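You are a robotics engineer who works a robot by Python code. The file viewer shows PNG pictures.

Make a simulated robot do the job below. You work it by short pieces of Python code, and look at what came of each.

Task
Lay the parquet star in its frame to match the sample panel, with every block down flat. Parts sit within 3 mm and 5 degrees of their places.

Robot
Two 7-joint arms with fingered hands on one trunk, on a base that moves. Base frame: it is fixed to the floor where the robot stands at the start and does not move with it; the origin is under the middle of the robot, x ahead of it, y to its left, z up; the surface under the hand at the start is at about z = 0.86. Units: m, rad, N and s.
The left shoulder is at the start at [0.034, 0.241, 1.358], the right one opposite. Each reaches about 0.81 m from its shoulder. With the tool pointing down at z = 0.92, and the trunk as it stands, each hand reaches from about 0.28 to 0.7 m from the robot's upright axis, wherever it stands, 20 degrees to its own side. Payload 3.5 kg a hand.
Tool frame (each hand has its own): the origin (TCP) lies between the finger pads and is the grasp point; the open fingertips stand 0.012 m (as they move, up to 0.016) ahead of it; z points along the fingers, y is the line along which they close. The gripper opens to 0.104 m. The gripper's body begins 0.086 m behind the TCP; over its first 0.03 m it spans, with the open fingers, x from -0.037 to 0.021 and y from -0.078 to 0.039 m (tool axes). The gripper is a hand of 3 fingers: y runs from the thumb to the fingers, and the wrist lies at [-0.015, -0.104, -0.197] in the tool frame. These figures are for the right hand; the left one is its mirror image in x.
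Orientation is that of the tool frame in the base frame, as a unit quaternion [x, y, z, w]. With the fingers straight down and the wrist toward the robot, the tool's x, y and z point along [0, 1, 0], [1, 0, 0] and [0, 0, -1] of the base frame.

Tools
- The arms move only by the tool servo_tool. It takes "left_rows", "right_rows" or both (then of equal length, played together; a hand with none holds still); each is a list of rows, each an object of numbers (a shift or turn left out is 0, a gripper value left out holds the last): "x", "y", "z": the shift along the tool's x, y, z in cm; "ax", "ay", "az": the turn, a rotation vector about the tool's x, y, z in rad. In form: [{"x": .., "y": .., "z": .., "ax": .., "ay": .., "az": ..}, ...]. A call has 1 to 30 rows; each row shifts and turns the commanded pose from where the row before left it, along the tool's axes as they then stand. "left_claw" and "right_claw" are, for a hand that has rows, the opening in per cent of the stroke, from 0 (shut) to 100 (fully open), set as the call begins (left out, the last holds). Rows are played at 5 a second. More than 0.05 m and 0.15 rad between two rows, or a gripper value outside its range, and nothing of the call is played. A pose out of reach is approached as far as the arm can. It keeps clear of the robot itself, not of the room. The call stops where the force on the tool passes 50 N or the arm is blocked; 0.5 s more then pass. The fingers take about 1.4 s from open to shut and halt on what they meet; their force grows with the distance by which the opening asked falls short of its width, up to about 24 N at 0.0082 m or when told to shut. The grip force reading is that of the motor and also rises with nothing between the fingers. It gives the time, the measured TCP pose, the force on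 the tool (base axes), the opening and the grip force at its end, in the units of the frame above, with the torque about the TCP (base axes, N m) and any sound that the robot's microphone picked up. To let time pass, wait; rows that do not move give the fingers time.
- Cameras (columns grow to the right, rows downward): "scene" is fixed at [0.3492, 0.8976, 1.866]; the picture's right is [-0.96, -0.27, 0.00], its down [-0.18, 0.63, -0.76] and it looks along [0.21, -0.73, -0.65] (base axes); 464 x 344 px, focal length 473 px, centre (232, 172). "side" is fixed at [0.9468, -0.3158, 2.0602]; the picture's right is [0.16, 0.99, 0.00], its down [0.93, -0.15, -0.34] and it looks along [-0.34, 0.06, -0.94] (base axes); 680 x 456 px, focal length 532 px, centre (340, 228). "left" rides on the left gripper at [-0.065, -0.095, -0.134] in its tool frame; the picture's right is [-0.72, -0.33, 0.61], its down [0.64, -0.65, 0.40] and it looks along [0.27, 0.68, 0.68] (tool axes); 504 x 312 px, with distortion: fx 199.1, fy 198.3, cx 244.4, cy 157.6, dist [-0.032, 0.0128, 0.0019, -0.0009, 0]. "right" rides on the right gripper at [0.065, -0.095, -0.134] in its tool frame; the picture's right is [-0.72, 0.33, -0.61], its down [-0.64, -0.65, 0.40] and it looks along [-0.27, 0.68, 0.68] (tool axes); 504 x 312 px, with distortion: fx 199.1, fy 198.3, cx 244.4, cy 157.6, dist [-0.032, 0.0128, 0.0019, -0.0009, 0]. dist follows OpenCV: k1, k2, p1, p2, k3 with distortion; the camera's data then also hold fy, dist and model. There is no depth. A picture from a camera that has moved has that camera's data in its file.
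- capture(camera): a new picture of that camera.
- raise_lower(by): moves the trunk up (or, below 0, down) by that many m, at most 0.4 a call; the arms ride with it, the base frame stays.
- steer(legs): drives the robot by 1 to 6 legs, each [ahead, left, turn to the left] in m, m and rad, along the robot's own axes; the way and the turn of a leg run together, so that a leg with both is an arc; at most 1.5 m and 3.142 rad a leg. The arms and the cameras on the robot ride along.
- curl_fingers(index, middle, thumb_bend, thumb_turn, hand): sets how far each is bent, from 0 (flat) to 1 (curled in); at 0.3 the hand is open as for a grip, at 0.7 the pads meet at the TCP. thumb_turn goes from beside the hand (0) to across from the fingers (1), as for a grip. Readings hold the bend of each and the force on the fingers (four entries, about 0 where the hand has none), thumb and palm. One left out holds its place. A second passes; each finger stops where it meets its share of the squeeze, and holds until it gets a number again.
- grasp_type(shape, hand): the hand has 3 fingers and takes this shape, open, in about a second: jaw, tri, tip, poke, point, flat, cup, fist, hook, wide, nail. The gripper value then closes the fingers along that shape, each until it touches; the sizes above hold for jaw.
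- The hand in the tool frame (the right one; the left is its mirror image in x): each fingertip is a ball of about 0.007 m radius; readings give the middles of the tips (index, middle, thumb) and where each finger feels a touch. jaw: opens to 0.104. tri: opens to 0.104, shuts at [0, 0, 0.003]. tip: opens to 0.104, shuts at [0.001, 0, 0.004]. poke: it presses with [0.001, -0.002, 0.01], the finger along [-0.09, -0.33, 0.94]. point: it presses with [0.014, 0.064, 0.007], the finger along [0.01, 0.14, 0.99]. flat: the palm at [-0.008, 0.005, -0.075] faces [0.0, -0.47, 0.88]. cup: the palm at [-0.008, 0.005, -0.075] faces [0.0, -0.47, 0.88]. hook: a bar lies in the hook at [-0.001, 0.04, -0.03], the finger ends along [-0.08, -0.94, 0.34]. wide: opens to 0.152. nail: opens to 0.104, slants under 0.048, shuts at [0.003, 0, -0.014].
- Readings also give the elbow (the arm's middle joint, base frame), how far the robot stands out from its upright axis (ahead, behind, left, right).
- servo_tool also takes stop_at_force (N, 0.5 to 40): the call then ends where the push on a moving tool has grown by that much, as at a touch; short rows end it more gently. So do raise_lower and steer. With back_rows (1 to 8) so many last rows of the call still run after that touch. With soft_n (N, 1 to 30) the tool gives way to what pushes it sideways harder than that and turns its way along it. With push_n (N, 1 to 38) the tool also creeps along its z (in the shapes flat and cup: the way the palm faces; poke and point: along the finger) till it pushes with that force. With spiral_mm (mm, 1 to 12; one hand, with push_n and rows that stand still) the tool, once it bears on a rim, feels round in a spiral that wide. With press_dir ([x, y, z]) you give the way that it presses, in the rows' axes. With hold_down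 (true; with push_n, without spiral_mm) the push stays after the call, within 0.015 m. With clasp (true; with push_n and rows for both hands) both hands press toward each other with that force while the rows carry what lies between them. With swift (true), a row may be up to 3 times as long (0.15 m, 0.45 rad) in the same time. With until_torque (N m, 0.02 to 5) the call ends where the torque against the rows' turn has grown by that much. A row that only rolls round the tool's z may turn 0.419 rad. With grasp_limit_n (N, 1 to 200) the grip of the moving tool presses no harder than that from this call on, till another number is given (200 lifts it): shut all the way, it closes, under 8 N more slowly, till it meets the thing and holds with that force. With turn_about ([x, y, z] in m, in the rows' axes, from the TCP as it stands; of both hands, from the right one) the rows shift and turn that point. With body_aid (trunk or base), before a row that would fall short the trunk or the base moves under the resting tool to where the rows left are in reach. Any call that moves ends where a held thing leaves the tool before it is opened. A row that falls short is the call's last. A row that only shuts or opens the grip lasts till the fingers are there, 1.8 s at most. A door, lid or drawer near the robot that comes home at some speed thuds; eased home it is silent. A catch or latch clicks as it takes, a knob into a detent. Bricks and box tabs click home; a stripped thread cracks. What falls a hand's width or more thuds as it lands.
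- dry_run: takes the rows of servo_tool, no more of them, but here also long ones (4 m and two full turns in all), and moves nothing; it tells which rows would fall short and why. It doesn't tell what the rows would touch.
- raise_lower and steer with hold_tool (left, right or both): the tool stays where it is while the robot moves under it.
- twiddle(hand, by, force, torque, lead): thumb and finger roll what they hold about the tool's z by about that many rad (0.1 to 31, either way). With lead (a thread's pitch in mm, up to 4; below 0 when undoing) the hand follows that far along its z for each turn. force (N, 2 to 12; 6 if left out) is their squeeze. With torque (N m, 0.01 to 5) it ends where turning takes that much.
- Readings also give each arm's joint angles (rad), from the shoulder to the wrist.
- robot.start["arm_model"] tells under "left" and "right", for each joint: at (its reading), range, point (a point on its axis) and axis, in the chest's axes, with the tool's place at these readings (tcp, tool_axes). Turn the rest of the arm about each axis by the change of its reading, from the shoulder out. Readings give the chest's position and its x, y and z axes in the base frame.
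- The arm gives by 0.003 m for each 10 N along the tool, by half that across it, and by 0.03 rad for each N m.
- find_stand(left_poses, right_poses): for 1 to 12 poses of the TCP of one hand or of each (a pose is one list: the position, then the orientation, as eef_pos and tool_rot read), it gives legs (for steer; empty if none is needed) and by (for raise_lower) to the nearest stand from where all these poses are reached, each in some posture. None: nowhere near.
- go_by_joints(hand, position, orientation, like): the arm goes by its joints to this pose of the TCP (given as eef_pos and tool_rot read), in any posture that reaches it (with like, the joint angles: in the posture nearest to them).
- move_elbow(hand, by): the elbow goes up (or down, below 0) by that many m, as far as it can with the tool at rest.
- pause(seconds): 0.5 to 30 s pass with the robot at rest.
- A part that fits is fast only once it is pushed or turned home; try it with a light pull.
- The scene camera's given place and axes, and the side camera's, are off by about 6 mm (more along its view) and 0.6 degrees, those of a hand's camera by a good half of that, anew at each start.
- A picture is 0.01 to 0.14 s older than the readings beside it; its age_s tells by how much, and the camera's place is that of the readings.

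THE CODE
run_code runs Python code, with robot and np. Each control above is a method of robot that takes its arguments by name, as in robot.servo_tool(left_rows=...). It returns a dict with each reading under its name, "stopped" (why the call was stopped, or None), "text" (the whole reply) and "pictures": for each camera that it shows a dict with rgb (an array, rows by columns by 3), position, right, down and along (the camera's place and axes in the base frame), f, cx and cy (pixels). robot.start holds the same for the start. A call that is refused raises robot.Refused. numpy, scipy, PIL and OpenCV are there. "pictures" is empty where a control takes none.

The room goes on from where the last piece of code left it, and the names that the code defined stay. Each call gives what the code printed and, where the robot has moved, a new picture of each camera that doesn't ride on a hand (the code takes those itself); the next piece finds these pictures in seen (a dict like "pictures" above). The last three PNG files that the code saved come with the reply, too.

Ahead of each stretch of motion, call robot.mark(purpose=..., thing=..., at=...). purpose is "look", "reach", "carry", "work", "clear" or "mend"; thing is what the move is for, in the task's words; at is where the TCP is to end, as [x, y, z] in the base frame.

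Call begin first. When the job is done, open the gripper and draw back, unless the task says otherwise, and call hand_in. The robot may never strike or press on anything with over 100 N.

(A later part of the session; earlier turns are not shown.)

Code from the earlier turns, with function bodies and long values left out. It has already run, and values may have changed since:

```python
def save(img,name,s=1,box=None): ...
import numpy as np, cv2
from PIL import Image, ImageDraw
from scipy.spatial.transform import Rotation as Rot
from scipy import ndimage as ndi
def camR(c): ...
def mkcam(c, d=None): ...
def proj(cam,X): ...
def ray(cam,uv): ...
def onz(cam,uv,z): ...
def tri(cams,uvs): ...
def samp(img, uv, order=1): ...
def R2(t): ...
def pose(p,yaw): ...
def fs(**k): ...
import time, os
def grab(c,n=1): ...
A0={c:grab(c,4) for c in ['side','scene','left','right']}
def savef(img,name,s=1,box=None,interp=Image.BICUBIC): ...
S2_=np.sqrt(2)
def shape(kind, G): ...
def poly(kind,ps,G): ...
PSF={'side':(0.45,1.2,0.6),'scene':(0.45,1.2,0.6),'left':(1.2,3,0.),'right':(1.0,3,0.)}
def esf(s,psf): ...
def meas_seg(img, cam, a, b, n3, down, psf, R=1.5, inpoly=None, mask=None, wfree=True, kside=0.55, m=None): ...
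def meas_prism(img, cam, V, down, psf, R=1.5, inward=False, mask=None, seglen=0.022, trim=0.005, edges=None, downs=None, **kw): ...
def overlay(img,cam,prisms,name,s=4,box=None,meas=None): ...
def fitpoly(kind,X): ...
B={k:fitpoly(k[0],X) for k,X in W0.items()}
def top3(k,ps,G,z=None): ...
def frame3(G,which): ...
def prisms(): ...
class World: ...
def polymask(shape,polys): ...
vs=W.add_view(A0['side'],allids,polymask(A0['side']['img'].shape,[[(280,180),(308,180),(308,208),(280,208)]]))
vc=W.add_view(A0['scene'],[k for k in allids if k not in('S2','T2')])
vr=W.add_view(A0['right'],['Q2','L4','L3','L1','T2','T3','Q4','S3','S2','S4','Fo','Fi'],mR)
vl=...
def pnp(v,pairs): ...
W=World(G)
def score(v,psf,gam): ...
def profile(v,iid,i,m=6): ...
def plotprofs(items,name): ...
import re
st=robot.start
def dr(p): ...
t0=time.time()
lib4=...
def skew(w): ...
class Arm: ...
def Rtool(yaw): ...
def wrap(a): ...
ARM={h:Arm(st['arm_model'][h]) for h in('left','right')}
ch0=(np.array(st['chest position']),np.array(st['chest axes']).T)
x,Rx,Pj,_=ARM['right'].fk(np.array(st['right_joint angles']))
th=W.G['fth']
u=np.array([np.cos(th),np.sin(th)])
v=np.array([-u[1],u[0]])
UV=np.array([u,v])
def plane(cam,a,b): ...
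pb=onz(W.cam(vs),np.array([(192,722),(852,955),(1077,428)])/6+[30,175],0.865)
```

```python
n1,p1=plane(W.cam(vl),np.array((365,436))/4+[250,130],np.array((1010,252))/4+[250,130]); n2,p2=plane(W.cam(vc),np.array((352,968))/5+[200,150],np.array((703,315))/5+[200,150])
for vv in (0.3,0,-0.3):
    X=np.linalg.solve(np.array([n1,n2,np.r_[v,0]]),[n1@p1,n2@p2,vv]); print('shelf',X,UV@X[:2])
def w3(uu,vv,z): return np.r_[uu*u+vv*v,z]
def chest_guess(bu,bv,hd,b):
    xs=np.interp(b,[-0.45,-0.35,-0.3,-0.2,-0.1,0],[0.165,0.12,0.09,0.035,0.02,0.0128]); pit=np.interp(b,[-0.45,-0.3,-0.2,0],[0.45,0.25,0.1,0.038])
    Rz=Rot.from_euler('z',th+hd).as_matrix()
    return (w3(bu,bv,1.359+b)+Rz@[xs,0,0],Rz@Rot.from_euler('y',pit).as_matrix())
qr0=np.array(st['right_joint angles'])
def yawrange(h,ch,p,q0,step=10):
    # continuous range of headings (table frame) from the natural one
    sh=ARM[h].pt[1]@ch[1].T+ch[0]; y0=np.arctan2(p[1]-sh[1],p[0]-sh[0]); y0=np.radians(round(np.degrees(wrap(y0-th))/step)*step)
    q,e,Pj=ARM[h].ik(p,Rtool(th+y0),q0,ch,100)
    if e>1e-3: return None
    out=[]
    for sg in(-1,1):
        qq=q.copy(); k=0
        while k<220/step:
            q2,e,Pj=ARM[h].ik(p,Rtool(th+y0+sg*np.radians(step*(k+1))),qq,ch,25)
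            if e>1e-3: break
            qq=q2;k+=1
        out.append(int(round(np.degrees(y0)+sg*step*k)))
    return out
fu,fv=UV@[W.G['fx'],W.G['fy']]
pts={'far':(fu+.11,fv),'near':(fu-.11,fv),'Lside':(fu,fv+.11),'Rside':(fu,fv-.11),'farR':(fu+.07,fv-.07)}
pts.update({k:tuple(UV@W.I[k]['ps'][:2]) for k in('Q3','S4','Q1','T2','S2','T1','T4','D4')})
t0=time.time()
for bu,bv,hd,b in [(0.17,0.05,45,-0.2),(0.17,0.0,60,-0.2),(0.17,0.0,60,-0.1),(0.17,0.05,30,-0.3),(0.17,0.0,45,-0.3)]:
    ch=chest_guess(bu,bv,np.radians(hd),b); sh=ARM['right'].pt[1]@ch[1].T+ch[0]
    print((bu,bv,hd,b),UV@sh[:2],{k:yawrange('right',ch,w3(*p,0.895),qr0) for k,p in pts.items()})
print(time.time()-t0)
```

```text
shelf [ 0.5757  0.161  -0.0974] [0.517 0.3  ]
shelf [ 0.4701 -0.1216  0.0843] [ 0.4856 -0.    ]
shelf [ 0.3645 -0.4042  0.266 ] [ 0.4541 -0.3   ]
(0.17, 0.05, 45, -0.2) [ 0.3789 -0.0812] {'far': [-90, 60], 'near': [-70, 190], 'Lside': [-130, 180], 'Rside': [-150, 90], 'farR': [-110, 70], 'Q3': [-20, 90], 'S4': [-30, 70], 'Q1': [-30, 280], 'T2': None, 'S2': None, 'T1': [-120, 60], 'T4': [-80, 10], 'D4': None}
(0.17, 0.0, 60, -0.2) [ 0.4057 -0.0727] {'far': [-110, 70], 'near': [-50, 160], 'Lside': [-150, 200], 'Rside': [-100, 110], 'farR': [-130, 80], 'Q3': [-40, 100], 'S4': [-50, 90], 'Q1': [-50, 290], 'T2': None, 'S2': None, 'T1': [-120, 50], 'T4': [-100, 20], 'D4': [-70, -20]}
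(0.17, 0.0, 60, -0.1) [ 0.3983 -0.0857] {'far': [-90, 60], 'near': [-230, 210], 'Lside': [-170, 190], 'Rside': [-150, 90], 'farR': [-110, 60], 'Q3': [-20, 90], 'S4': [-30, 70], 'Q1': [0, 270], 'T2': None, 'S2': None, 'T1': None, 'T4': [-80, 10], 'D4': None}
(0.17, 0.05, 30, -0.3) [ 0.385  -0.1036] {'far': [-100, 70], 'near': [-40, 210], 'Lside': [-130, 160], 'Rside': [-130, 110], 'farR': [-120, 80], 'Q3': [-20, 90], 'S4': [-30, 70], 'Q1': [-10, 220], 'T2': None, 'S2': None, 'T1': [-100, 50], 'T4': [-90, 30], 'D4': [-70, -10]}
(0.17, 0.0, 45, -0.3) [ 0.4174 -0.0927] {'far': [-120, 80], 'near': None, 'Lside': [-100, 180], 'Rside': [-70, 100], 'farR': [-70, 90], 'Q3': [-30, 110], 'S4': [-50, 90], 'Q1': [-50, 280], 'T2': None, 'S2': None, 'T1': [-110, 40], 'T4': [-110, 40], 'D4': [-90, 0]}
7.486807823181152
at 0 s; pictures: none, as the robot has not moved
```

```python
src=np.float32([(172,255),(697,422),(735,806),(260,645)])/6+np.float32([30,175])
Hh=cv2.getPerspectiveTransform(np.float32([(150,150),(750,150),(750,750),(150,750)]),src-0.5)
rect=cv2.warpPerspective(A0['side']['img'],Hh,(900,900),flags=cv2.INTER_CUBIC|cv2.WARP_INVERSE_MAP)
savef(rect,'a.png',1)
# top view of the table: u up, v left
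def topview(pic,cam,z,u0,u1,v0,v1,res=0.001):
    uu,vv=np.meshgrid(np.arange(u1,u0,-res),np.arange(v1,v0,-res),indexing='ij')
    X=np.stack([uu*u[0]+vv*v[0],uu*u[1]+vv*v[1],np.full_like(uu,z)],-1); p=proj(cam,X).astype(np.float32)-0.5
    return cv2.remap(pic['img'].astype(np.float32),p[...,0],p[...,1],cv2.INTER_CUBIC)
tv=topview(A0['side'],W.cam(vs),0.876,0.38,1.06,-0.8,0.45)
im=Image.fromarray(np.clip(tv,0,255).astype(np.uint8)); d=ImageDraw.Draw(im)
for k in B:
    a,b=UV@W.I[k]['ps'][:2]; d.text(((0.45-b)*1000-6,(1.06-a)*1000-5),k,fill='blue')
im.save('b.png')
for k in B:
    p=proj(W.cam(vs),np.r_[W.I[k]['ps'][:2],0.876]); print(k,samp(A0['side']['img'],p[None])[0].round(),end='; ')
```

```text
T1 [183.  68.  48.]; S1 [113.  71.  50.]; S2 [160. 104.  70.]; T2 [217.  97.  68.]; L1 [254. 242. 223.]; D1 [163. 107.  70.]; Q1 [243. 193. 118.]; L2 [248. 227. 197.]; S3 [167. 111.  73.]; L3 [253. 238. 216.]; D2 [149.  94.  63.]; Q2 [244. 196. 126.]; D3 [157. 103.  68.]; T3 [208.  92.  65.]; L4 [252. 239. 218.]; Q3 [238. 185. 113.]; Q4 [238. 187. 116.]; S4 [147.  98.  63.]; D4 [152. 102.  67.]; T4 [218. 104.  75.];
at 0 s; pictures: a.png, b.png
```

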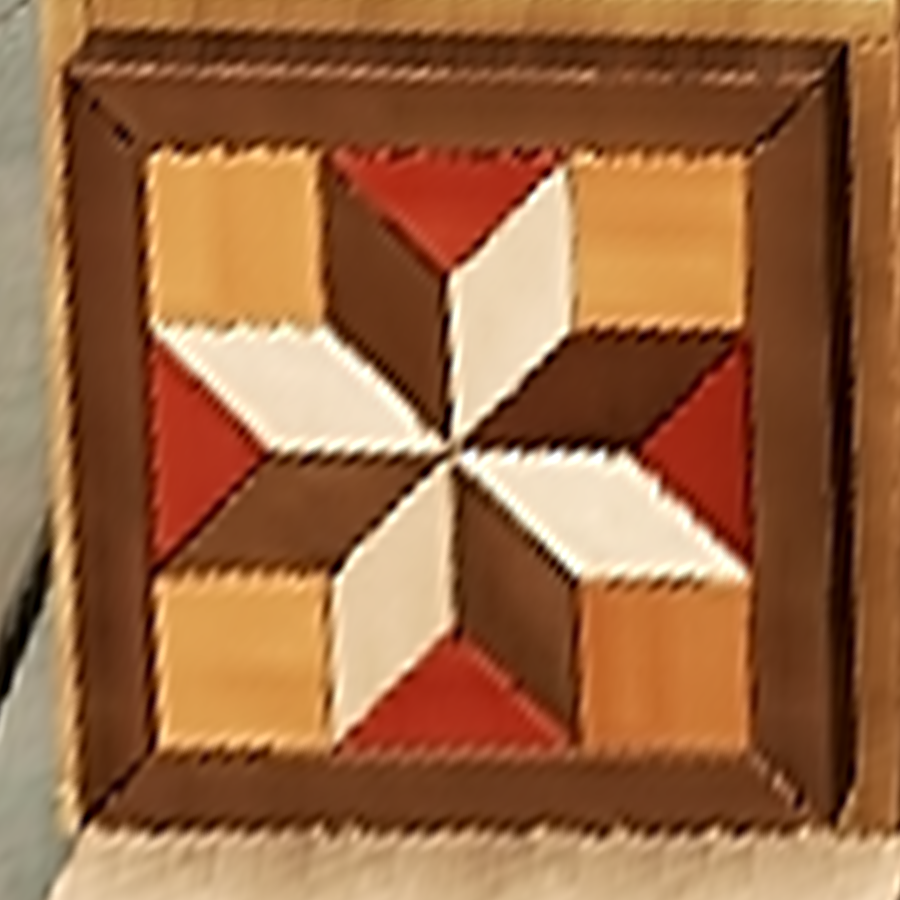

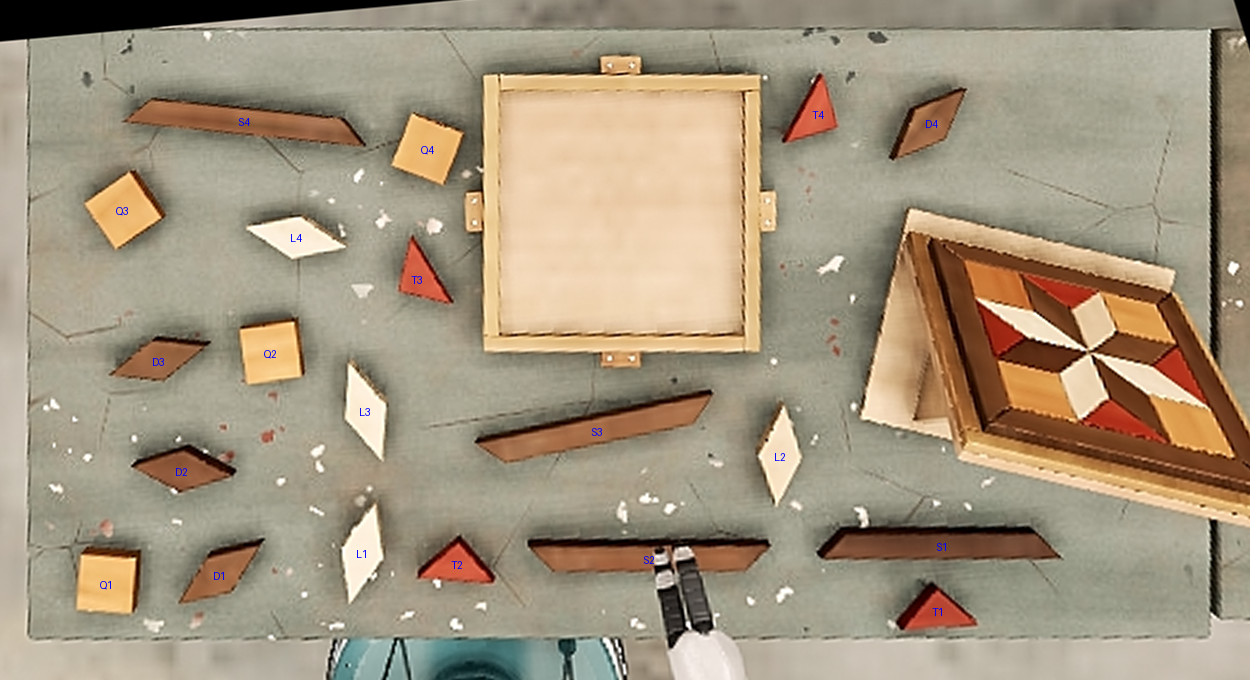

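```python
lib5 = r'''
def rotm(a,t):
    K=skew(a); t=np.asarray(t)[...,None,None]; return np.eye(3)+np.sin(t)*K+(1-np.cos(t))*(K@K)
def ang1(a,p,q):
    pp=p-(p@a)[...,None]*a; qq=q-(q@a)[...,None]*a
    return np.arctan2(np.cross(pp,qq)@a,(pp*qq).sum(-1))
def dec3(a1,a2,a3,R,sg):
    # R = R(a1,t1) R(a2,t2) R(a3,t3)
    q=R@a3; c=a1@a2; al=(c*(a2@a3)-q@a1)/(c*c-1); be=(c*(q@a1)-a2@a3)/(c*c-1); x=np.cross(a1,a2)
    g2=(1-al**2-be**2-2*al*be*c)/(x@x); z=al[...,None]*a1+be[...,None]*a2+sg*np.sqrt(np.clip(g2,0,None))[...,None]*x
    t2=ang1(a2,np.broadcast_to(a3,z.shape),z); t1=ang1(a1,z,q)
    Rr=np.swapaxes(rotm(a1,t1)@rotm(a2,t2),-1,-2)@R; e=np.cross(a3,a2); t3=ang1(a3,np.broadcast_to(e,z.shape),Rr@e)
    return np.stack([t1,t2,t3],-1)
def ik_all(A,p,R,ch,ns=48):
    # all postures over the swivel; returns q (n,7), elbow, wrist (base), stretch
    pc=ch[1].T@(p-ch[0]); Rc=ch[1].T@R@A.Rt.T; S=A.pt[1]; w=pc+Rc@(A.pt[5]-A.tcp); d=np.linalg.norm(w-S)
    if not hasattr(A,'tab'):
        t=np.linspace(A.rg[3,0],A.rg[3,1],300)-A.q0[3]; D=np.linalg.norm(rotm(A.ax[3],t)@(A.pt[5]-A.pt[3])+A.pt[3]-S,axis=1); i=np.argmax(D); A.tab=(D[i:][::-1],t[i:][::-1])
    if d>A.tab[0][-1] or d<A.tab[0][0]: return None
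    t4=np.interp(d,*A.tab); R4=rotm(A.ax[3],t4); w0=(R4@(A.pt[5]-A.pt[3])+A.pt[3]-S)/d; n=(w-S)/d
    x=np.cross(w0,n); R0=rotm(x/np.linalg.norm(x),np.arctan2(np.linalg.norm(x),w0@n))
    Rs=rotm(n,np.arange(ns)*2*np.pi/ns)@R0; E=Rs@(A.pt[3]-S)+S; Rw=np.swapaxes(Rs@R4,-1,-2)@Rc; Q=[];EE=[]
    for s1 in(1,-1):
        a=dec3(*A.ax[:3],Rs,s1)
        for s2 in(1,-1):
            b=dec3(*A.ax[4:],Rw,s2); q=np.c_[a,np.full(ns,t4),b]+A.q0; mid=A.rg.mean(1); Q.append(wrap(q-mid)+mid); EE.append(E)
    Q=np.vstack(Q); EE=np.vstack(EE)
    return Q,EE,w,d
def seg_torso(a,b):
    # least horizontal ellipse clearance of a link from the torso, chest frame
    P=a[...,None,:]+np.linspace(0,1,6)[:,None]*(b-a)[...,None,:]
    return (np.sqrt((P[...,0]/0.19)**2+(P[...,1]/0.215)**2)).min(-1)
def quality(h,p,R,ch,zmin=0.99,full=False):
    A=ARM[h]; o=ik_all(A,p,R,ch)
    if o is None: return -1 if not full else (-1,None,None)
    Q,E,w,d=o; mg=np.minimum(Q-A.rg[:,0],A.rg[:,1]-Q); mg=mg.min(1)
    Eb=E@ch[1].T+ch[0]; sc=np.minimum(mg,(Eb[:,2]-zmin)*5+0.1); sc=np.minimum(sc,(seg_torso(E,np.broadcast_to(w,E.shape))-1)*1.0+0.1)
    sc=np.minimum(sc,(A.tab[0][-1]-d)*10); sc=np.where(Q[:,5]<0,sc,-1); i=np.argmax(sc)
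    return sc[i] if not full else (sc[i],Q[i],Eb[i])
'''
open('lib5.py','w').write(lib5); exec(lib5)
o=ik_all(ARM['right'],np.array(st['right_eef_pos']),Rtool(0),ch0,360); i=np.argmin(np.abs(o[0]-qr0).max(1)); print(o[0][i],qr0,ARM['right'].tab[0][[0,-1]])
x,Rx,_,_=ARM['right'].fk(o[0][17]); print(ch0[1]@x+ch0[0])
pts={'far':(fu+.11,fv),'near':(fu-.11,fv),'Lside':(fu,fv+.11),'Rside':(fu,fv-.11),'farR':(fu+.07,fv-.07)}
pts.update({k:tuple(UV@W.I[k]['ps'][:2]) for k in('Q3','S4','Q1','D1','L1','T2','S2','S3','L2','S1','T1','T4','D4')})
yaws=np.arange(-180,180,15)
def table(h,ch):
    for k,p in pts.items():
        print('%6s'%k,''.join(('#' if q>0.2 else '+' if q>0.08 else '.')+('|' if y in(-105,-15,75) else '') for y in yaws for q in [quality(h,w3(*p,0.885),Rtool(th+np.radians(y)),ch)]))
for bu,bv,hd,b in [(0.19,0.0,60,-0.1),(0.19,0.0,45,-0.15),(0.19,0.05,20,-0.3)]:
    ch=chest_guess(bu,bv,np.radians(hd),b); print((bu,bv,hd,b)); table('right',ch)
```

```text
[ 0.3515  0.7868 -0.1626  2.0574  0.655  -1.5028  0.4481] [ 0.351  0.787 -0.161  2.065  0.656 -1.508  0.45 ] [0.2349 0.5829]
[ 0.4609 -0.3313  1.0853]
(0.19, 0.0, 60, -0.1)
   far ......|######|#####.|......
  near ######|####++|######|######
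 Lside +#####|######|######|######
 Rside ..####|######|######|+.....
  farR ....+#|######|#####.|......
    Q3 ......|.....+|######|+.....
    S4 ......|....+#|#####+|......
    Q1 ####++|+...+#|######|######
    D1 ######|###+..|+###++|######
    L1 ######|####++|......|...+##
    T2 ++++++|+.....|......|.....+
    S2 ++....|......|....+#|#####+
    S3 ######|+.....|...+##|######
    L2 ######|+++++#|#+####|######
    S1 +#####|#+####|####++|+#####
    T1 ####++|######|###+++|######
    T4 ......|+#####|#+....|......
    D4 ......|...+..|......|......
(0.19, 0.0, 45, -0.15)
   far ......|+#####|#####.|......
  near ######|####++|+#####|######
 Lside ..+###|######|######|####+.
 Rside .+####|######|######|#+....
  farR .....#|######|#####+|......
    Q3 ......|......|.+##+.|......
    S4 ......|......|####..|......
    Q1 #+....|.....+|######|######
    D1 ######|##+..+|######|######
    L1 ######|####++|......|..++##
    T2 +#####|++....|......|.....+
    S2 ......|......|......|..++++
    S3 ######|+.....|....++|######
    L2 #####+|......|+#####|######
    S1 ######|######|####++|######
    T1 #####+|++##.+|+##++#|.#####
    T4 ......|+#####|##+...|......
    D4 ......|.+###+|......|......
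(0.19, 0.05, 20, -0.3)
   far ......|+#####|#####.|......
  near ##+..+|###+++|++####|######
 Lside ...+++|######|######|####+.
 Rside ..####|######|######|#+....
  farR .....#|######|#####+|......
    Q3 ......|......|.+##+.|......
    S4 ......|......|+##+..|......
    Q1 ......|......|...+##|#####+
    D1 ###++.|......|.....+|######
    L1 ######|#+....|......|...+##
    T2 ++++++|+.....|......|.....+
    S2 ......|......|......|......
    S3 ####+.|......|.....+|######
    L2 ##++++|......|.+#+##|######
    S1 ######|+++###|######|######
    T1 ####++|.++###|###+++|######
    T4 ......|+#####|##+...|......
    D4 ......|..###+|......|......
at 0 s; pictures: none, as the robot has not moved
```

```python
xs_=np.arange(-0.15,0.9,0.03); ys_=np.arange(-0.96,0.46,0.03); ya_=np.radians(np.arange(-180,180,15))
TAB={}
def chest_local(b):
    xs=np.interp(b,[-0.45,-0.35,-0.3,-0.2,-0.1,0],[0.165,0.12,0.09,0.035,0.02,0.0128]); pit=np.interp(b,[-0.45,-0.3,-0.2,0],[0.45,0.25,0.1,0.038])
    return (np.array([xs,0,1.359+b]),Rot.from_euler('y',pit).as_matrix())
def mktab(b):
    ch=chest_local(b); T=np.full((len(xs_),len(ys_),len(ya_)),-1.); sh=ARM['right'].pt[1]@ch[1].T+ch[0]; Rs=[Rtool(y) for y in ya_]
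    for i,x in enumerate(xs_):
        for j,y in enumerate(ys_):
            if np.hypot(x-sh[0],y-sh[1])>0.7 or np.hypot(x,y)<0.22: continue
            for k in range(len(ya_)): T[i,j,k]=quality('right',np.array([x,y,0.89]),Rs[k],ch)
    return T
t0=time.time(); TAB[0]=mktab(0); print(time.time()-t0)
```

```text
73.44898796081543
at 0 s; pictures: none, as the robot has not moved
```

```python
t0=time.time(); TAB[-0.1]=mktab(-0.1); print(time.time()-t0)
```

```text
83.45739507675171
at 0 s; pictures: none, as the robot has not moved
```

```python
t0=time.time(); TAB[-0.2]=mktab(-0.2); print(time.time()-t0)
```

```text
73.73897933959961
at 0 s; pictures: none, as the robot has not moved
```

```python
t0=time.time(); TAB[-0.3]=mktab(-0.3); print(time.time()-t0)
```

```text
86.12877249717712
at 0 s; pictures: none, as the robot has not moved
```

```python
from scipy.optimize import linear_sum_assignment
aN=0.0565; wN=0.026; HN=aN*(1+1/S2_)
SL={}
for n_,an in dict(f=0,l=90,n=180,r=-90).items():
    e=np.array([np.cos(np.radians(an)),np.sin(np.radians(an))])
    SL['S'+n_]=('S',*(e*(HN+wN/2)),np.radians(an+180)); SL['T'+n_]=('T',*(e*(HN-aN*(1-1/S2_))),np.radians(an+180))
for n_,(a,b) in dict(fl=(1,1),nl=(-1,1),nr=(-1,-1),fr=(1,-1)).items(): SL['Q'+n_]=('Q',a*(HN-aN/2),b*(HN-aN/2),0.)
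for k in range(8):
    an=np.radians(22.5+45*k); r_=aN*np.cos(np.pi/8); SL['d%d'%k]=('D' if k%2==0 else 'L',r_*np.cos(an),r_*np.sin(an),an)
GR={'Q':[[0,90,180,270]],'L':[[67.5,247.5],[-67.5,112.5]],'T':[[0],[180]],'S':[[0],[180]]}; GR['D']=GR['L']
stands=[(h,bu,bv,hd,b) for h in('right','left') for bu in(0.07,0.13,0.19) for bv in np.arange(-0.6,0.41,0.05) for hd in range(-15,91,15) for b in TAB]
SA=np.array([(1 if s[0]=='right' else -1,s[1],s[2],np.radians(s[3])*(1 if s[0]=='right' else -1),s[4]) for s in stands])
def qual_all(uu,vv,yaw):
    du=uu-SA[:,1]; dv=vv-SA[:,2]; c,s_=np.cos(SA[:,3]),np.sin(SA[:,3]); x=c*du+s_*dv; y=(-s_*du+c*dv)*SA[:,0]; ya=wrap((yaw-SA[:,3])*SA[:,0]); out=np.zeros(len(SA))
    for b,T in TAB.items():
        m=SA[:,4]==b; T2=np.concatenate([T,T[:,:,:1]],2)
        out[m]=ndi.map_coordinates(T2,[(x[m]-xs_[0])/0.03,(y[m]-ys_[0])/0.03,(ya[m]+np.pi)/np.radians(15)],order=1,cval=-1)
    return out
bn=list(B); sn=list(SL)
QP={k:[np.max([qual_all(*(UV@W.I[k]['ps'][:2]),W.I[k]['ps'][2]-th+np.radians(g)) if not (k=='D4' and abs(wrap(W.I[k]['ps'][2]-th+np.radians(g-22)))<0.3) else np.full(len(SA),-1.) for g in cl],0) for cl in GR[k[0]]] for k in bn}
QS={k:[np.max([qual_all(fu+s[1],fv+s[2],s[3]+np.radians(g)) for g in cl],0) for cl in GR[s[0]]] for k,s in SL.items()}
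F=np.full((len(SA),20,20),-2.)
for i,k in enumerate(bn):
    for j,s in enumerate(sn):
        if k[0]==SL[s][0]: F[:,i,j]=np.max([np.minimum(a,b) for a,b in zip(QP[k],QS[s])],0)
cnt=(F>0.15).any(2).sum(1); nsl=(F>0.15).any(1).sum(1)
for i in np.argsort(-(cnt+nsl*0.3))[:14]:
    print(stands[i][0],np.round(stands[i][1:],2),cnt[i],'no:',[k for a,k in enumerate(bn) if not (F[i,a]>0.15).any()],'slots no:',[k for a,k in enumerate(sn) if not (F[i,:,a]>0.15).any()])
for k in('D4','T4','S1','T1','S2','S4'):
    m=(F[:,bn.index(k)]>0.15).any(1); idx=np.where(m)[0]; idx=idx[np.argsort(-(cnt+nsl*0.3)[idx])][:4]
    for i in idx: print(k,stands[i][0],np.round(stands[i][1:],2),cnt[i],'yes:',[k for a,k in enumerate(bn) if (F[i,a]>0.15).any()],'slots no:',[k for a,k in enumerate(sn) if not (F[i,:,a]>0.15).any()])
```

```text
left [ 0.13 -0.1  45.   -0.2 ] 18 no: ['D4', 'T4'] slots no: ['Sf', 'Sr']
right [ 0.07  0.1  45.   -0.3 ] 18 no: ['D4', 'T4'] slots no: ['Sf', 'd7']
right [ 0.19  0.2  30.   -0.1 ] 18 no: ['D4', 'T4'] slots no: ['Sf', 'd7']
left [ 0.19 -0.25 30.   -0.1 ] 17 no: ['S4', 'D4', 'T4'] slots no: []
left [ 0.13 -0.15 45.   -0.3 ] 17 no: ['T2', 'D4', 'T4'] slots no: []
right [ 0.13  0.1  30.   -0.3 ] 17 no: ['T2', 'D4', 'T4'] slots no: []
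right [ 0.13  0.15 30.   -0.3 ] 17 no: ['T2', 'D4', 'T4'] slots no: []
right [ 0.13  0.05 30.   -0.3 ] 17 no: ['S4', 'D4', 'T4'] slots no: []
right [ 0.19  0.15 30.   -0.1 ] 17 no: ['S4', 'D4', 'T4'] slots no: []
right [ 0.19  0.15 30.   -0.2 ] 17 no: ['T2', 'D4', 'T4'] slots no: []
left [ 0.19 -0.2  30.   -0.2 ] 17 no: ['T2', 'D4', 'T4'] slots no: []
right [ 0.19 -0.15 60.   -0.3 ] 17 no: ['T1', 'S2', 'T2'] slots no: []
left [ 0.19 -0.1  60.    0.  ] 17 no: ['Q1', 'D4', 'T4'] slots no: []
right [ 0.19 -0.1  45.   -0.3 ] 17 no: ['S2', 'T2', 'D4'] slots no: []
D4 right [ 0.19 -0.15 60.   -0.3 ] 17 yes: ['S1', 'L1', 'D1', 'Q1', 'L2', 'S3', 'L3', 'D2', 'Q2', 'D3', 'T3', 'L4', 'Q3', 'Q4', 'S4', 'D4', 'T4'] slots no: []
D4 right [ 0.19 -0.25 75.   -0.2 ] 16 yes: ['S1', 'T2', 'L1', 'D1', 'Q1', 'L2', 'S3', 'L3', 'D2', 'Q2', 'D3', 'T3', 'L4', 'Q4', 'D4', 'T4'] slots no: []
D4 right [ 0.19 -0.15 45.   -0.3 ] 16 yes: ['S1', 'T2', 'L1', 'D1', 'Q1', 'L2', 'S3', 'L3', 'D2', 'Q2', 'D3', 'T3', 'L4', 'Q4', 'D4', 'T4'] slots no: []
D4 right [ 0.19 -0.25 75.   -0.3 ] 16 yes: ['S1', 'L1', 'D1', 'Q1', 'L2', 'S3', 'L3', 'D2', 'Q2', 'D3', 'T3', 'L4', 'Q4', 'S4', 'D4', 'T4'] slots no: []
T4 right [ 0.19 -0.1  45.   -0.3 ] 17 yes: ['T1', 'S1', 'L1', 'D1', 'Q1', 'L2', 'S3', 'L3', 'D2', 'Q2', 'D3', 'T3', 'L4', 'Q3', 'Q4', 'S4', 'T4'] slots no: []
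T4 right [ 0.19 -0.15 60.   -0.3 ] 17 yes: ['S1', 'L1', 'D1', 'Q1', 'L2', 'S3', 'L3', 'D2', 'Q2', 'D3', 'T3', 'L4', 'Q3', 'Q4', 'S4', 'D4', 'T4'] slots no: []
T4 right [ 0.19 -0.15 45.   -0.3 ] 16 yes: ['S1', 'T2', 'L1', 'D1', 'Q1', 'L2', 'S3', 'L3', 'D2', 'Q2', 'D3', 'T3', 'L4', 'Q4', 'D4', 'T4'] slots no: []
T4 right [ 0.19 -0.15 60.   -0.2 ] 16 yes: ['S1', 'T2', 'L1', 'D1', 'Q1', 'L2', 'S3', 'L3', 'D2', 'Q2', 'D3', 'T3', 'L4', 'Q4', 'D4', 'T4'] slots no: []
S1 right [ 0.19  0.2  30.   -0.1 ] 18 yes: ['T1', 'S1', 'S2', 'T2', 'L1', 'D1', 'Q1', 'L2', 'S3', 'L3', 'D2', 'Q2', 'D3', 'T3', 'L4', 'Q3', 'Q4', 'S4'] slots no: ['Sf', 'd7']
S1 right [ 0.07  0.1  45.   -0.3 ] 18 yes: ['T1', 'S1', 'S2', 'T2', 'L1', 'D1', 'Q1', 'L2', 'S3', 'L3', 'D2', 'Q2', 'D3', 'T3', 'L4', 'Q3', 'Q4', 'S4'] slots no: ['Sf', 'd7']
S1 left [ 0.13 -0.1  45.   -0.2 ] 18 yes: ['T1', 'S1', 'S2', 'T2', 'L1', 'D1', 'Q1', 'L2', 'S3', 'L3', 'D2', 'Q2', 'D3', 'T3', 'L4', 'Q3', 'Q4', 'S4'] slots no: ['Sf', 'Sr']
S1 right [ 0.19  0.15 15.   -0.3 ] 17 yes: ['T1', 'S1', 'S2', 'L1', 'D1', 'Q1', 'L2', 'S3', 'L3', 'D2', 'Q2', 'D3', 'T3', 'L4', 'Q3', 'Q4', 'S4'] slots no: []
T1 right [ 0.19  0.2  30.   -0.1 ] 18 yes: ['T1', 'S1', 'S2', 'T2', 'L1', 'D1', 'Q1', 'L2', 'S3', 'L3', 'D2', 'Q2', 'D3', 'T3', 'L4', 'Q3', 'Q4', 'S4'] slots no: ['Sf', 'd7']
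T1 left [ 0.13 -0.1  45.   -0.2 ] 18 yes: ['T1', 'S1', 'S2', 'T2', 'L1', 'D1', 'Q1', 'L2', 'S3', 'L3', 'D2', 'Q2', 'D3', 'T3', 'L4', 'Q3', 'Q4', 'S4'] slots no: ['Sf', 'Sr']
T1 right [ 0.07  0.1  45.   -0.3 ] 18 yes: ['T1', 'S1', 'S2', 'T2', 'L1', 'D1', 'Q1', 'L2', 'S3', 'L3', 'D2', 'Q2', 'D3', 'T3', 'L4', 'Q3', 'Q4', 'S4'] slots no: ['Sf', 'd7']
T1 left [ 0.19 -0.1  60.    0.  ] 17 yes: ['T1', 'S1', 'S2', 'T2', 'L1', 'D1', 'L2', 'S3', 'L3', 'D2', 'Q2', 'D3', 'T3', 'L4', 'Q3', 'Q4', 'S4'] slots no: []
S2 right [ 0.07  0.1  45.   -0.3 ] 18 yes: ['T1', 'S1', 'S2', 'T2', 'L1', 'D1', 'Q1', 'L2', 'S3', 'L3', 'D2', 'Q2', 'D3', 'T3', 'L4', 'Q3', 'Q4', 'S4'] slots no: ['Sf', 'd7']
S2 right [ 0.19  0.2  30.   -0.1 ] 18 yes: ['T1', 'S1', 'S2', 'T2', 'L1', 'D1', 'Q1', 'L2', 'S3', 'L3', 'D2', 'Q2', 'D3', 'T3', 'L4', 'Q3', 'Q4', 'S4'] slots no: ['Sf', 'd7']
S2 left [ 0.13 -0.1  45.   -0.2 ] 18 yes: ['T1', 'S1', 'S2', 'T2', 'L1', 'D1', 'Q1', 'L2', 'S3', 'L3', 'D2', 'Q2', 'D3', 'T3', 'L4', 'Q3', 'Q4', 'S4'] slots no: ['Sf', 'Sr']
S2 right [ 0.13  0.05 30.   -0.3 ] 17 yes: ['T1', 'S1', 'S2', 'T2', 'L1', 'D1', 'Q1', 'L2', 'S3', 'L3', 'D2', 'Q2', 'D3', 'T3', 'L4', 'Q3', 'Q4'] slots no: []
S4 right [ 0.19  0.2  30.   -0.1 ] 18 yes: ['T1', 'S1', 'S2', 'T2', 'L1', 'D1', 'Q1', 'L2', 'S3', 'L3', 'D2', 'Q2', 'D3', 'T3', 'L4', 'Q3', 'Q4', 'S4'] slots no: ['Sf', 'd7']
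S4 left [ 0.13 -0.1  45.   -0.2 ] 18 yes: ['T1', 'S1', 'S2', 'T2', 'L1', 'D1', 'Q1', 'L2', 'S3', 'L3', 'D2', 'Q2', 'D3', 'T3', 'L4', 'Q3', 'Q4', 'S4'] slots no: ['Sf', 'Sr']
S4 right [ 0.07  0.1  45.   -0.3 ] 18 yes: ['T1', 'S1', 'S2', 'T2', 'L1', 'D1', 'Q1', 'L2', 'S3', 'L3', 'D2', 'Q2', 'D3', 'T3', 'L4', 'Q3', 'Q4', 'S4'] slots no: ['Sf', 'd7']
S4 left [ 0.19 -0.1  60.    0.  ] 17 yes: ['T1', 'S1', 'S2', 'T2', 'L1', 'D1', 'L2', 'S3', 'L3', 'D2', 'Q2', 'D3', 'T3', 'L4', 'Q3', 'Q4', 'S4'] slots no: []
at 0 s; pictures: none, as the robot has not moved
```

```python
def grips(ch,h='right',z=0.89):
    for k in bn:
        p=W.I[k]['ps']; print('%4s'%k,' | '.join(' '.join('%4d:%5.2f'%(np.degrees(wrap(p[2]-th+np.radians(g))),quality(h,np.r_[p[:2],z-0.015],Rtool(p[2]+np.radians(g)),ch)) for g in cl) for cl in GR[k[0]]))
    for k,s in SL.items():
        print('%4s'%k,' | '.join(' '.join('%4d:%5.2f'%(np.degrees(wrap(s[3]+np.radians(g))),quality(h,w3(fu+s[1],fv+s[2],z+0.01),Rtool(th+s[3]+np.radians(g)),ch)) for g in cl) for cl in GR[s[0]]))
for S_ in [(0.18,0.17,30,-0.15),(0.18,-0.17,55,-0.27)]:
    ch=chest_guess(S_[0],S_[1],np.radians(S_[2]),S_[3]); print(S_,UV@(ARM['right'].pt[1]@ch[1].T+ch[0])[:2]); grips(ch)
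```

```text
(0.18, 0.17, 30, -0.15) [ 0.3413 -0.0146]
  T1    2: 0.36 | -177: 0.52
  S1    0: 0.61 | -179: 0.28
  S2 -179: 0.43 |    0: 0.05
  T2   -4:-1.00 |  175: 0.22
  L1   53:-1.00 -126: 0.34 |  -81: 0.17   98: 0.01
  D1   13: 0.06 -166: 0.67 | -121: 0.48   58:-1.00
  Q1  -94: 0.20   -4: 0.27   85: 0.34  175: 0.69
  L2 -117: 0.64   62: 0.40 |  107: 0.44  -72: 0.41
  S3 -168: 0.45 |   11: 0.20
  L3  -93: 0.03   86: 0.43 |  131: 0.74  -48: 0.17
  D2  -28: 0.23  151: 0.85 | -163: 0.56   16: 0.31
  Q2    8: 0.41   98: 0.83 -171: 0.42  -81: 0.05
  D3   -6: 0.53  173: 0.09 | -141:-1.00   38: 0.64
  T3  121: 0.57 |  -58: 0.42
  L4  -33: 0.57  146:-1.00 | -168:-1.00   11: 0.82
  Q3  125:-1.00 -144:-1.00  -54:-1.00   35: 0.56
  Q4 -111:-1.00  -21: 0.85   68: 0.16  158:-1.00
  S4   -5: 0.29 |  174:-1.00
  D4 -157:-1.00   22:-1.00 |   67:-1.00 -112:-1.00
  T4 -118:-1.00 |   61:-1.00
  Sf -180:-1.00 |    0: 0.32
  Tf -180:-1.00 |    0: 0.60
  Sl  -90: 0.38 |   90: 0.29
  Tl  -90: 0.38 |   90: 0.20
  Sn    0: 0.49 | -180: 0.40
  Tn    0: 0.60 | -180: 0.22
  Sr   90:-1.00 |  -90: 0.54
  Tr   90:-1.00 |  -90: 0.62
 Qfl    0: 0.89   90:-1.00 -180:-1.00  -90: 0.13
 Qnl    0: 0.53   90: 0.74 -180: 0.24  -90: 0.34
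 Qnr    0: 0.68   90: 0.12 -180:-1.00  -90: 0.55
 Qfr    0: 0.44   90:-1.00 -180:-1.00  -90: 0.00
  d0   90:-1.00  -90: 0.31 |  -45: 0.79  135:-1.00
  d1  135:-1.00  -44: 0.69 |    0: 0.95 -180:-1.00
  d2 -180:-1.00    0: 0.76 |   45: 0.86 -135: 0.22
  d3 -135: 0.48   45: 0.70 |   90: 0.40  -90: 0.37
  d4  -90: 0.46   90: 0.22 |  135:-1.00  -45: 0.71
  d5  -44: 0.88  135:-1.00 | -180:-1.00    0: 0.83
  d6    0: 0.93 -180:-1.00 | -134:-1.00   45: 0.26
  d7   45: 0.16 -134:-1.00 |  -90: 0.28   90:-1.00
(0.18, -0.17, 55, -0.27) [ 0.4304 -0.2317]
  T1    2:-0.14 | -177: 0.12
  S1    0:-0.07 | -179: 0.29
  S2 -179:-1.00 |    0:-1.00
  T2   -4:-1.00 |  175: 0.21
  L1   53:-1.00 -126: 0.44 |  -81: 0.32   98: 0.03
  D1   13: 0.40 -166: 0.51 | -121: 0.15   58: 0.53
  Q1  -94:-1.00   -4:-0.03   85: 0.59  175:-1.00
  L2 -117:-1.00   62: 0.03 |  107: 0.22  -72:-1.00
  S3 -168: 0.34 |   11:-1.00
  L3  -93: 0.16   86: 0.29 |  131: 0.63  -48: 0.11
  D2  -28: 0.26  151: 0.52 | -163:-1.00   16: 0.51
  Q2    8: 0.51   98: 0.66 -171: 0.01  -81: 0.11
  D3   -6: 0.38  173:-1.00 | -141:-1.00   38: 0.72
  T3  121: 0.59 |  -58: 0.23
  L4  -33: 0.37  146:-1.00 | -168:-1.00   11: 0.62
  Q3  125:-1.00 -144:-1.00  -54:-1.00   35:-1.00
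  Q4 -111:-1.00  -21: 0.48   68: 0.62  158:-1.00
  S4   -5:-1.00 |  174:-1.00
  D4 -157:-1.00   22: 0.65 |   67:-1.00 -112: 0.30
  T4 -118: 0.29 |   61: 0.49
  Sf -180:-1.00 |    0: 0.79
  Tf -180:-1.00 |    0: 0.66
  Sl  -90: 0.22 |   90: 0.71
  Tl  -90: 0.22 |   90: 0.72
  Sn    0:-1.00 | -180: 0.42
  Tn    0: 0.01 | -180: 0.36
  Sr   90: 0.54 |  -90: 0.40
  Tr   90: 0.58 |  -90: 0.36
 Qfl    0: 0.67   90: 0.58 -180:-1.00  -90: 0.39
 Qnl    0: 0.13   90: 0.53 -180: 0.36  -90: 0.07
 Qnr    0: 0.04   90: 0.40 -180: 0.37  -90: 0.19
 Qfr    0: 0.60   90: 0.62 -180:-1.00  -90: 0.49
  d0   90: 0.66  -90: 0.34 |  -45: 0.52  135: 0.32
  d1  135: 0.40  -44: 0.46 |    0: 0.44 -180: 0.16
  d2 -180: 0.28    0: 0.28 |   45: 0.40 -135: 0.32
  d3 -135: 0.33   45: 0.28 |   90: 0.62  -90: 0.16
  d4  -90: 0.20   90: 0.55 |  135: 0.50  -45: 0.27
  d5  -44: 0.34  135: 0.42 | -180: 0.27    0: 0.23
  d6    0: 0.39 -180: 0.19 | -134: 0.37   45: 0.60
  d7   45: 0.68 -134: 0.27 |  -90: 0.38   90: 0.63
at 0 s; pictures: none, as the robot has not moved
```

```python
lib6 = r'''
def rd(r):
    global cur
    if 'right_eef_pos' in r:
        cur={k:v for k,v in r.items() if k!='pictures'}; LOG.append(cur)
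    return r
def tcp(h='right'): return np.array(cur[h+'_eef_pos']),Rot.from_quat(cur[h+'_tool_rot']).as_matrix()
def yaw_of(R): return np.arctan2(R[1,1],R[0,1])
def chest(): 
    U,_,V=np.linalg.svd(np.array(cur['chest axes']).T); return np.array(cur['chest position']),U@V
def brief(h='right'):
    p,R=tcp(h); tilt=np.degrees(Rot.from_matrix(R@Rtool(yaw_of(R)).T).as_rotvec())
    print('t=%.1f stop=%s uv=%s z=%.4f yaw=%.2f tilt=%s F=%s gap=%.4f gf=%s elbow=%s q=%s'%(cur['time'],cur['stopped'],UV@p[:2],p[2],np.degrees(wrap(yaw_of(R)-th)),tilt[:2].round(2),cur[h+'_contact_force'],cur[h+'_finger_gap'],cur[h+'_grasp_force'],np.r_[UV@cur[h+'_elbow'][:2],cur[h+'_elbow'][2]].round(3),np.round(cur[h+'_joint angles'],2)))
    for l in cur['text'].split('\n'):
        if any(w in l.lower() for w in('sound','short','touch','stopp','thud','click','left the')): print('   >',l[:300])
def curve(pts,blend=0.04,n=16):
    # pts: rows of x,y,z,yaw; corners rounded
    pts=[np.array(p,float) for p in pts]; out=[pts[0]]
    for i in range(1,len(pts)-1):
        a,b,c=pts[i-1],pts[i],pts[i+1]; la,lc=np.linalg.norm((b-a)[:3])+1e-9,np.linalg.norm((c-b)[:3])+1e-9
        fa=min(blend/la,0.5 if i>1 else 0.7); fc=min(blend/lc,0.5 if i<len(pts)-2 else 0.7); p0=b+(a-b)*fa; p2=b+(c-b)*fc
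        for t in np.linspace(0,1,n): out.append((1-t)**2*p0+2*t*(1-t)*b+t*t*p2)
    out.append(pts[-1]); return np.array(out)
def sample(C,step=0.044,rstep=0.14,ease=(0.4,0.75),ease_end=(0.25,0.6)):
    d=np.diff(C,axis=0); c=np.maximum(np.linalg.norm(d[:,:3],axis=1)/step,np.abs(d[:,3])/rstep)+1e-9; s=np.r_[0,np.cumsum(c)]; T=s[-1]
    n=1
    while True:
        w=np.ones(n)
        for i,e in enumerate(ease):
            if i<n: w[i]=min(w[i],e)
        for i,e in enumerate(ease_end):
            if i<n: w[-1-i]=min(w[-1-i],e)
        if w.sum()>=T: break
        n+=1
    ss=np.cumsum(w)*T/w.sum()
    return np.stack([np.interp(ss,s,C[:,k]) for k in range(4)],1)
def to_rows(p,R,poses):
    rows=[]
    for p1,R1 in poses:
        d=R.T@(p1-p)*100; a=Rot.from_matrix(R.T@R1).as_rotvec()
        rows.append(dict(x=float(d[0]),y=float(d[1]),z=float(d[2]),ax=float(a[0]),ay=float(a[1]),az=float(a[2]))); p,R=p1,R1
    return rows
def plan(wps,h='right',blend=0.04,start=None,Rend=None,**kw):
    # wps: (x,y,z,yaw) in the base frame, yaw unwrapped against the present one (table yaw within -pi..pi of YW)
    p,R=start or tcp(h); y0=yaw_of(R); y0=YW[h]+wrap(y0-YW[h])
    S=sample(curve([np.r_[p,y0]]+list(wps),blend),**kw)
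    e0=Rot.from_matrix(R@Rtool(y0).T).as_rotvec(); e1=np.zeros(3) if Rend is None else Rot.from_matrix(Rend@Rtool(S[-1,3]).T).as_rotvec(); n=len(S)
    poses=[(s[:3],Rot.from_rotvec(e0+(e1-e0)*(i+1)/n).as_matrix()@Rtool(s[3])) for i,s in enumerate(S)]
    return to_rows(p,R,poses),poses,S
def check(rows,h='right'):
    if len(rows)>30: return 'too many rows: %d'%len(rows)
    return robot.dry_run(**{h+'_rows':rows})['text'].split('\n')[0]
def go(wps,claw=None,h='right',blend=0.04,force=False,call={},tail=0,**kw):
    rows,poses,S=plan(wps,h,blend,**kw); rows=rows+[dict(x=0.)]*tail
    t=check(rows,h)
    if 'every row is in reach' not in t and not force: print('NOT MOVED:',t); return None
    a={h+'_rows':rows}; a.update(call)
    if claw is not None: a[h+'_claw']=float(claw)
    r=rd(robot.servo_tool(**a)); y=yaw_of(tcp(h)[1]); YW[h]=S[-1,3]+wrap(y-S[-1,3]); brief(h)
    print('   rows',len(rows),'miss mm',((tcp(h)[0]-S[-1,:3])*1000).round(2),'yaw deg',np.degrees(wrap(y-S[-1,3])).round(2))
    return r
def mark(purpose,thing,at): robot.mark(purpose=purpose,thing=thing,at=[float(round(x,4)) for x in at[:3]])
'''
open('lib6.py','w').write(lib6); exec(lib6)
LOG=[]; rd(robot.start); YW={'right':0.,'left':0.}
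ps=W.I['S2']['ps']; yw=wrap(ps[2]+np.pi); print(np.degrees(yw))
tgt=np.r_[ps[:2],W.G['zt']+W.G['h']+0.045,yw]
mark('reach','border strip',tgt)
r=go([tgt],claw=45)
print(r['text']); print(r['pictures'].keys())
p1=grab('right',2); savef(p1['img'],'a.png',3)
```

```text
-14.334862116767182
t=1.7 stop=None uv=[ 0.5012 -0.1989] z=0.9209 yaw=0.28 tilt=[-0.16  0.02] F=[1.3, -0.1, -0.1] gap=0.0461 gf=0.1 elbow=[ 0.162 -0.371  1.1  ] q=[ 0.06  0.58 -0.26  1.89  0.17 -1.2   0.69]
   rows 6 miss mm [ 0.04  0.51 -0.08] yaw deg 0.12
time: 1.7
left_eef_pos: [0.3955, 0.1051, 1.0961]
left_tool_rot: [0.707, 0.708, 0.0, 0.0]
left_contact_force: [0.2, -0.6, -0.7]
left_torque: [0.01, 0.02, 0.01]
left_finger_gap: 0.1037
left_grasp_force: 0.0
left_shape: jaw
left_bend: [0.3, 0.3, 0.3, 0.97]
left_finger forces: [0.1, 0.0, 0.0, 0.1, 0.0, 0.1]
left_fingertips: [[-0.0063, 0.058, 0.0029], [0.0113, 0.0588, 0.004], [-0.0002, -0.0588, 0.0025]]
left_joint angles: [0.36, 0.042, -0.513, 2.292, -0.134, -1.984, 0.447]
left_elbow: [0.1545, 0.2384, 1.0788]
right_eef_pos: [0.4354, -0.3181, 0.9209]
right_tool_rot: [0.789, 0.614, -0.001, 0.001]
right_contact_force: [1.3, -0.1, -0.1]
right_torque: [-0.01, -0.02, -0.01]
right_finger_gap: 0.0461
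right_grasp_force: 0.1
right_shape: jaw
right_bend: [0.52, 0.52, 0.52, 1.0]
right_finger forces: [0.0, 0.1, 0.0, 0.0, 0.1, 0.0]
right_fingertips: [[0.0059, 0.0299, 0.0038], [-0.0107, 0.0304, 0.0038], [-0.0001, -0.031, 0.0033]]
right_joint angles: [0.058, 0.579, -0.264, 1.89, 0.173, -1.203, 0.688]
right_elbow: [0.0637, -0.3994, 1.0995]
right joints allow a turn about the tool's z of: [3.142, -3.491]
trunk travel left (down, up): [-0.453, 0.301]
robot x, y, heading: [-0.0001, -0.0015, -0.0]
stands out: [0.498, 0.24, 0.308, 0.472]
chest position: [0.0129, 0.0006, 1.3591]
chest axes: [[0.9993, 0.0, -0.0379], [0.0, 1.0, -0.0001], [0.0379, 0.0001, 0.9993]]
dict_keys([])
at 2 s; pictures: scene, side, a.png
```

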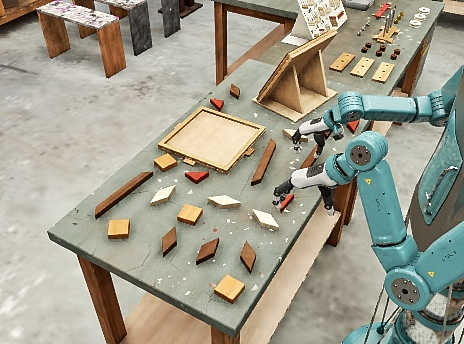

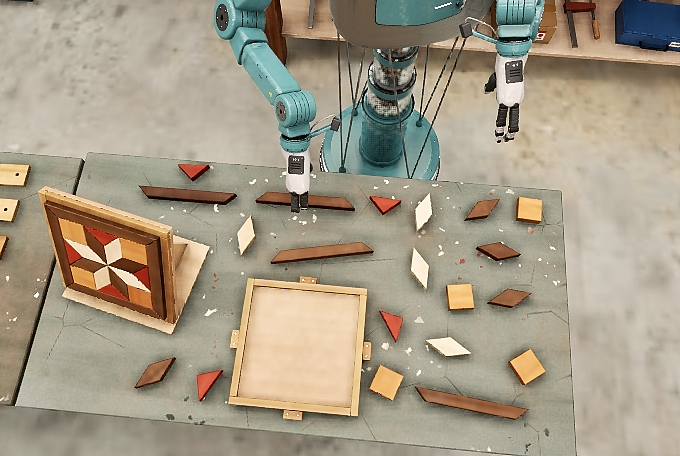

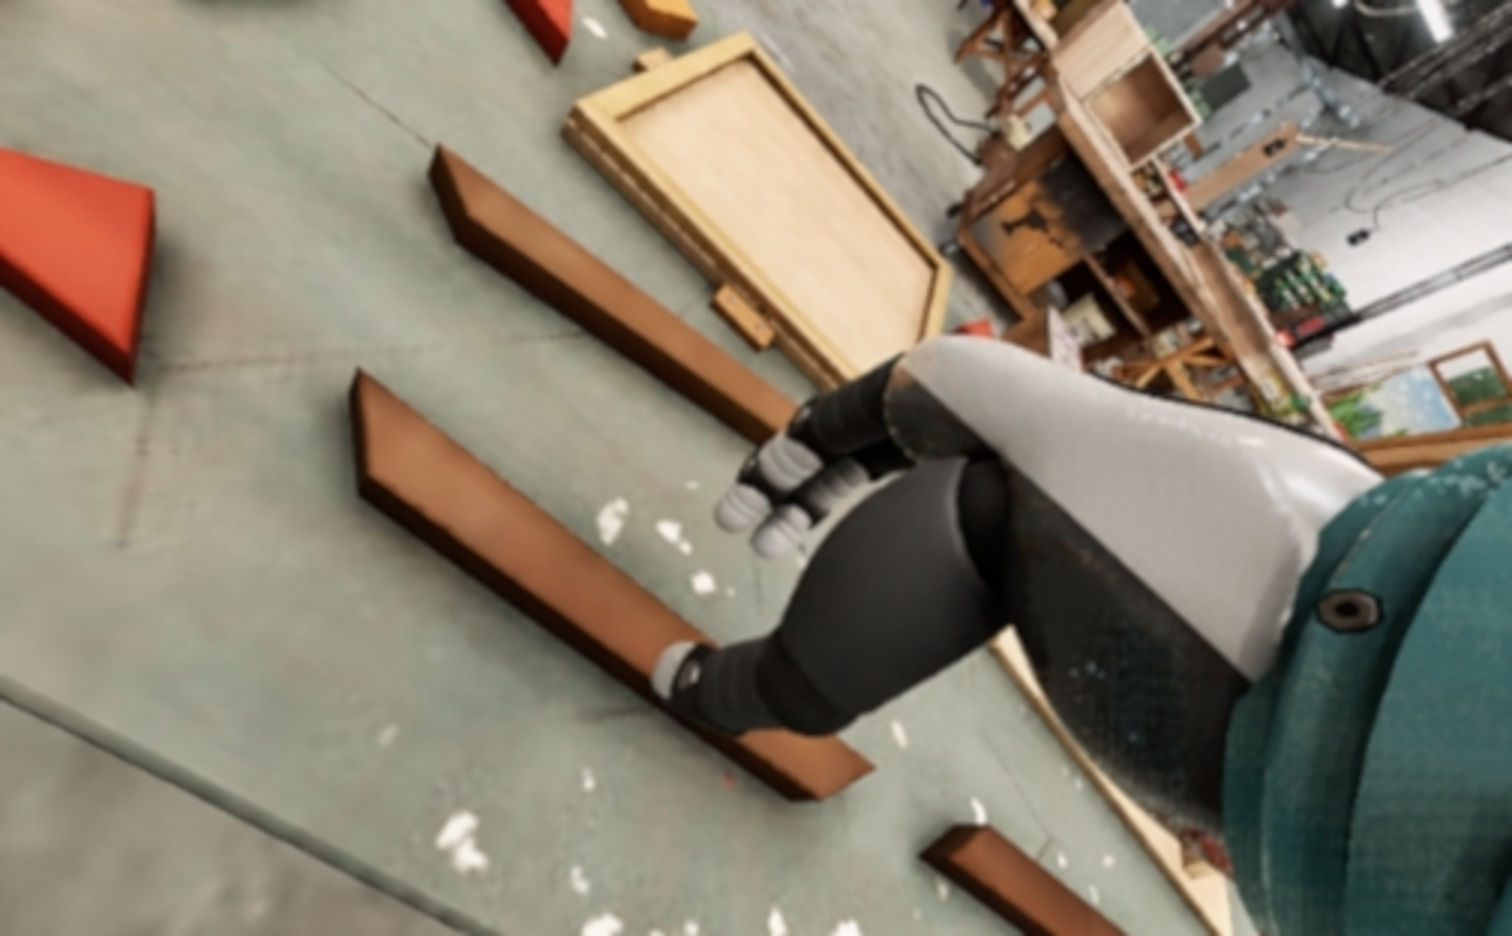

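```python
lib7 = r'''
def tips_w(c=None):
    c=c or cur; p=np.array(c['right_eef_pos']); R=Rot.from_quat(c['right_tool_rot']).as_matrix(); return np.array(c['right_fingertips'])@R.T+p
def hand_mask(pic,c=None):
    cam=mkcam(pic,W.CD['right']); c=c or pic['cur']; T=proj(cam,tips_w(c)); m=np.zeros((312,504),np.uint8)
    cv2.fillPoly(m,[np.array([(293,116),(315,108),(345,116),(440,138),(504,143),(504,312),(403,312),(368,262),(332,214),(287,248),(256,244),(254,205),(272,168),(288,152)],np.int32)],1)
    I=lambda p:(int(round(p[0])),int(round(p[1])))
    k=T[0]+np.array([17,-17.]); 
    cv2.line(m,I(T[0]),I(k),1,24); cv2.line(m,I(k),(298,133),1,30); cv2.line(m,I(T[1]),I(T[1]+[18,-16]),1,23); cv2.line(m,I(T[1]+[18,-16]),(305,150),1,24)
    cv2.line(m,I(T[2]),I(T[2]+[12,5]),1,25); cv2.line(m,I(T[2]+[14,6]),(268,227),1,36)
    return m>0
def shot(c,n=2):
    p=grab(c,n); p['cur']=cur; return p
def tipcircles(c=None):
    t=np.linspace(0,2*np.pi,13)[:-1]; out=[]
    return [(x,0.007) for x in tips_w(c)]
def show(v,name,sc=4,box=None,tips=True,maskline=False,extra=()):
    im=W.show(v,None,sc,box,extra); d=ImageDraw.Draw(im); o=np.array([max(0,int(box[0])),max(0,int(box[1]))]) if box is not None else np.zeros(2); cam=W.cam(v)
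    if tips and 'cur' in v['pic']:
        for x in tips_w(v['pic']['cur']):
            n=x-cam['p']; n/=np.linalg.norm(n); a=np.cross(n,[0.3,0.5,0.1]); a/=np.linalg.norm(a); b=np.cross(n,a); t=np.linspace(0,2*np.pi,25)[:,None]
            d.line([tuple(p) for p in (proj(cam,x+0.007*(np.cos(t)*a+np.sin(t)*b))-o)*sc],fill=(255,255,0))
    if maskline and v['mask'] is not None:
        for c in cv2.findContours(v['mask'].astype(np.uint8),cv2.RETR_LIST,cv2.CHAIN_APPROX_NONE)[0]:
            if len(c)>2: d.line([tuple(p) for p in (c[:,0]+0.5-o)*sc],fill=(255,0,0))
    im.save(name); return im
'''
open('lib7.py','w').write(lib7); exec(lib7)
p1['cur']=cur
v1=W.add_view(p1,['S2','S3','T2','S1','Fo','Fi','T3'],hand_mask(p1))
for R in (3,1.5,1.2):
    W.measure(v1,R); W.solve(iters=3,verbose=R==1.2)
show(v1,'a.png',4,(60,0,400,312),maskline=True)
print(v1['d'],UV@W.I['S2']['ps'][:2],np.degrees(W.I['S2']['ps'][2]-W.G['fth']))
```

```text
aq=55.33(0.16) ad=56.02(0.16) at=54.12(0.22) Ls=240.95(0.64) ws=25.49(0.08) h=17.35(0.08) zt=862.36(1.92) fx=774.99(1.73) fy=-372.65(1.37) fth=-252.79(2.02) Fo=273.88(0.68) Fi=242.56(0.62) zr=882.02(1.90) zf=872.00(10.00)
side [ 2.2 -0.1  0.2 -1.9 -0.8 -3.5] [1.7 2.  2.9 1.  1.  1.9]
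scene [ 4.5 -2.2 14.3  0.5 -2.3  1.9] [2.3 1.6 3.3 0.4 1.5 1.3]
left [-1.1 -0.5  0.6  2.  -1.  -1.8] [1.4 1.3 1.7 1.8 1.7 1.9]
right [-4.3 -4.4 -2.3  0.5  4.1  2.6] [1.3 1.3 1.7 1.6 1.4 1.6]
[('side', 259, 0.12), ('scene', 263, 0.09), ('right', 139, 0.19), ('left', 137, 0.22), ('right', 85, 0.12)]
[-0.     -0.0001  0.0005  0.0009  0.0018  0.0012] [ 0.5004 -0.1947] 180.1300295933365
at 2 s; pictures: a.png
```

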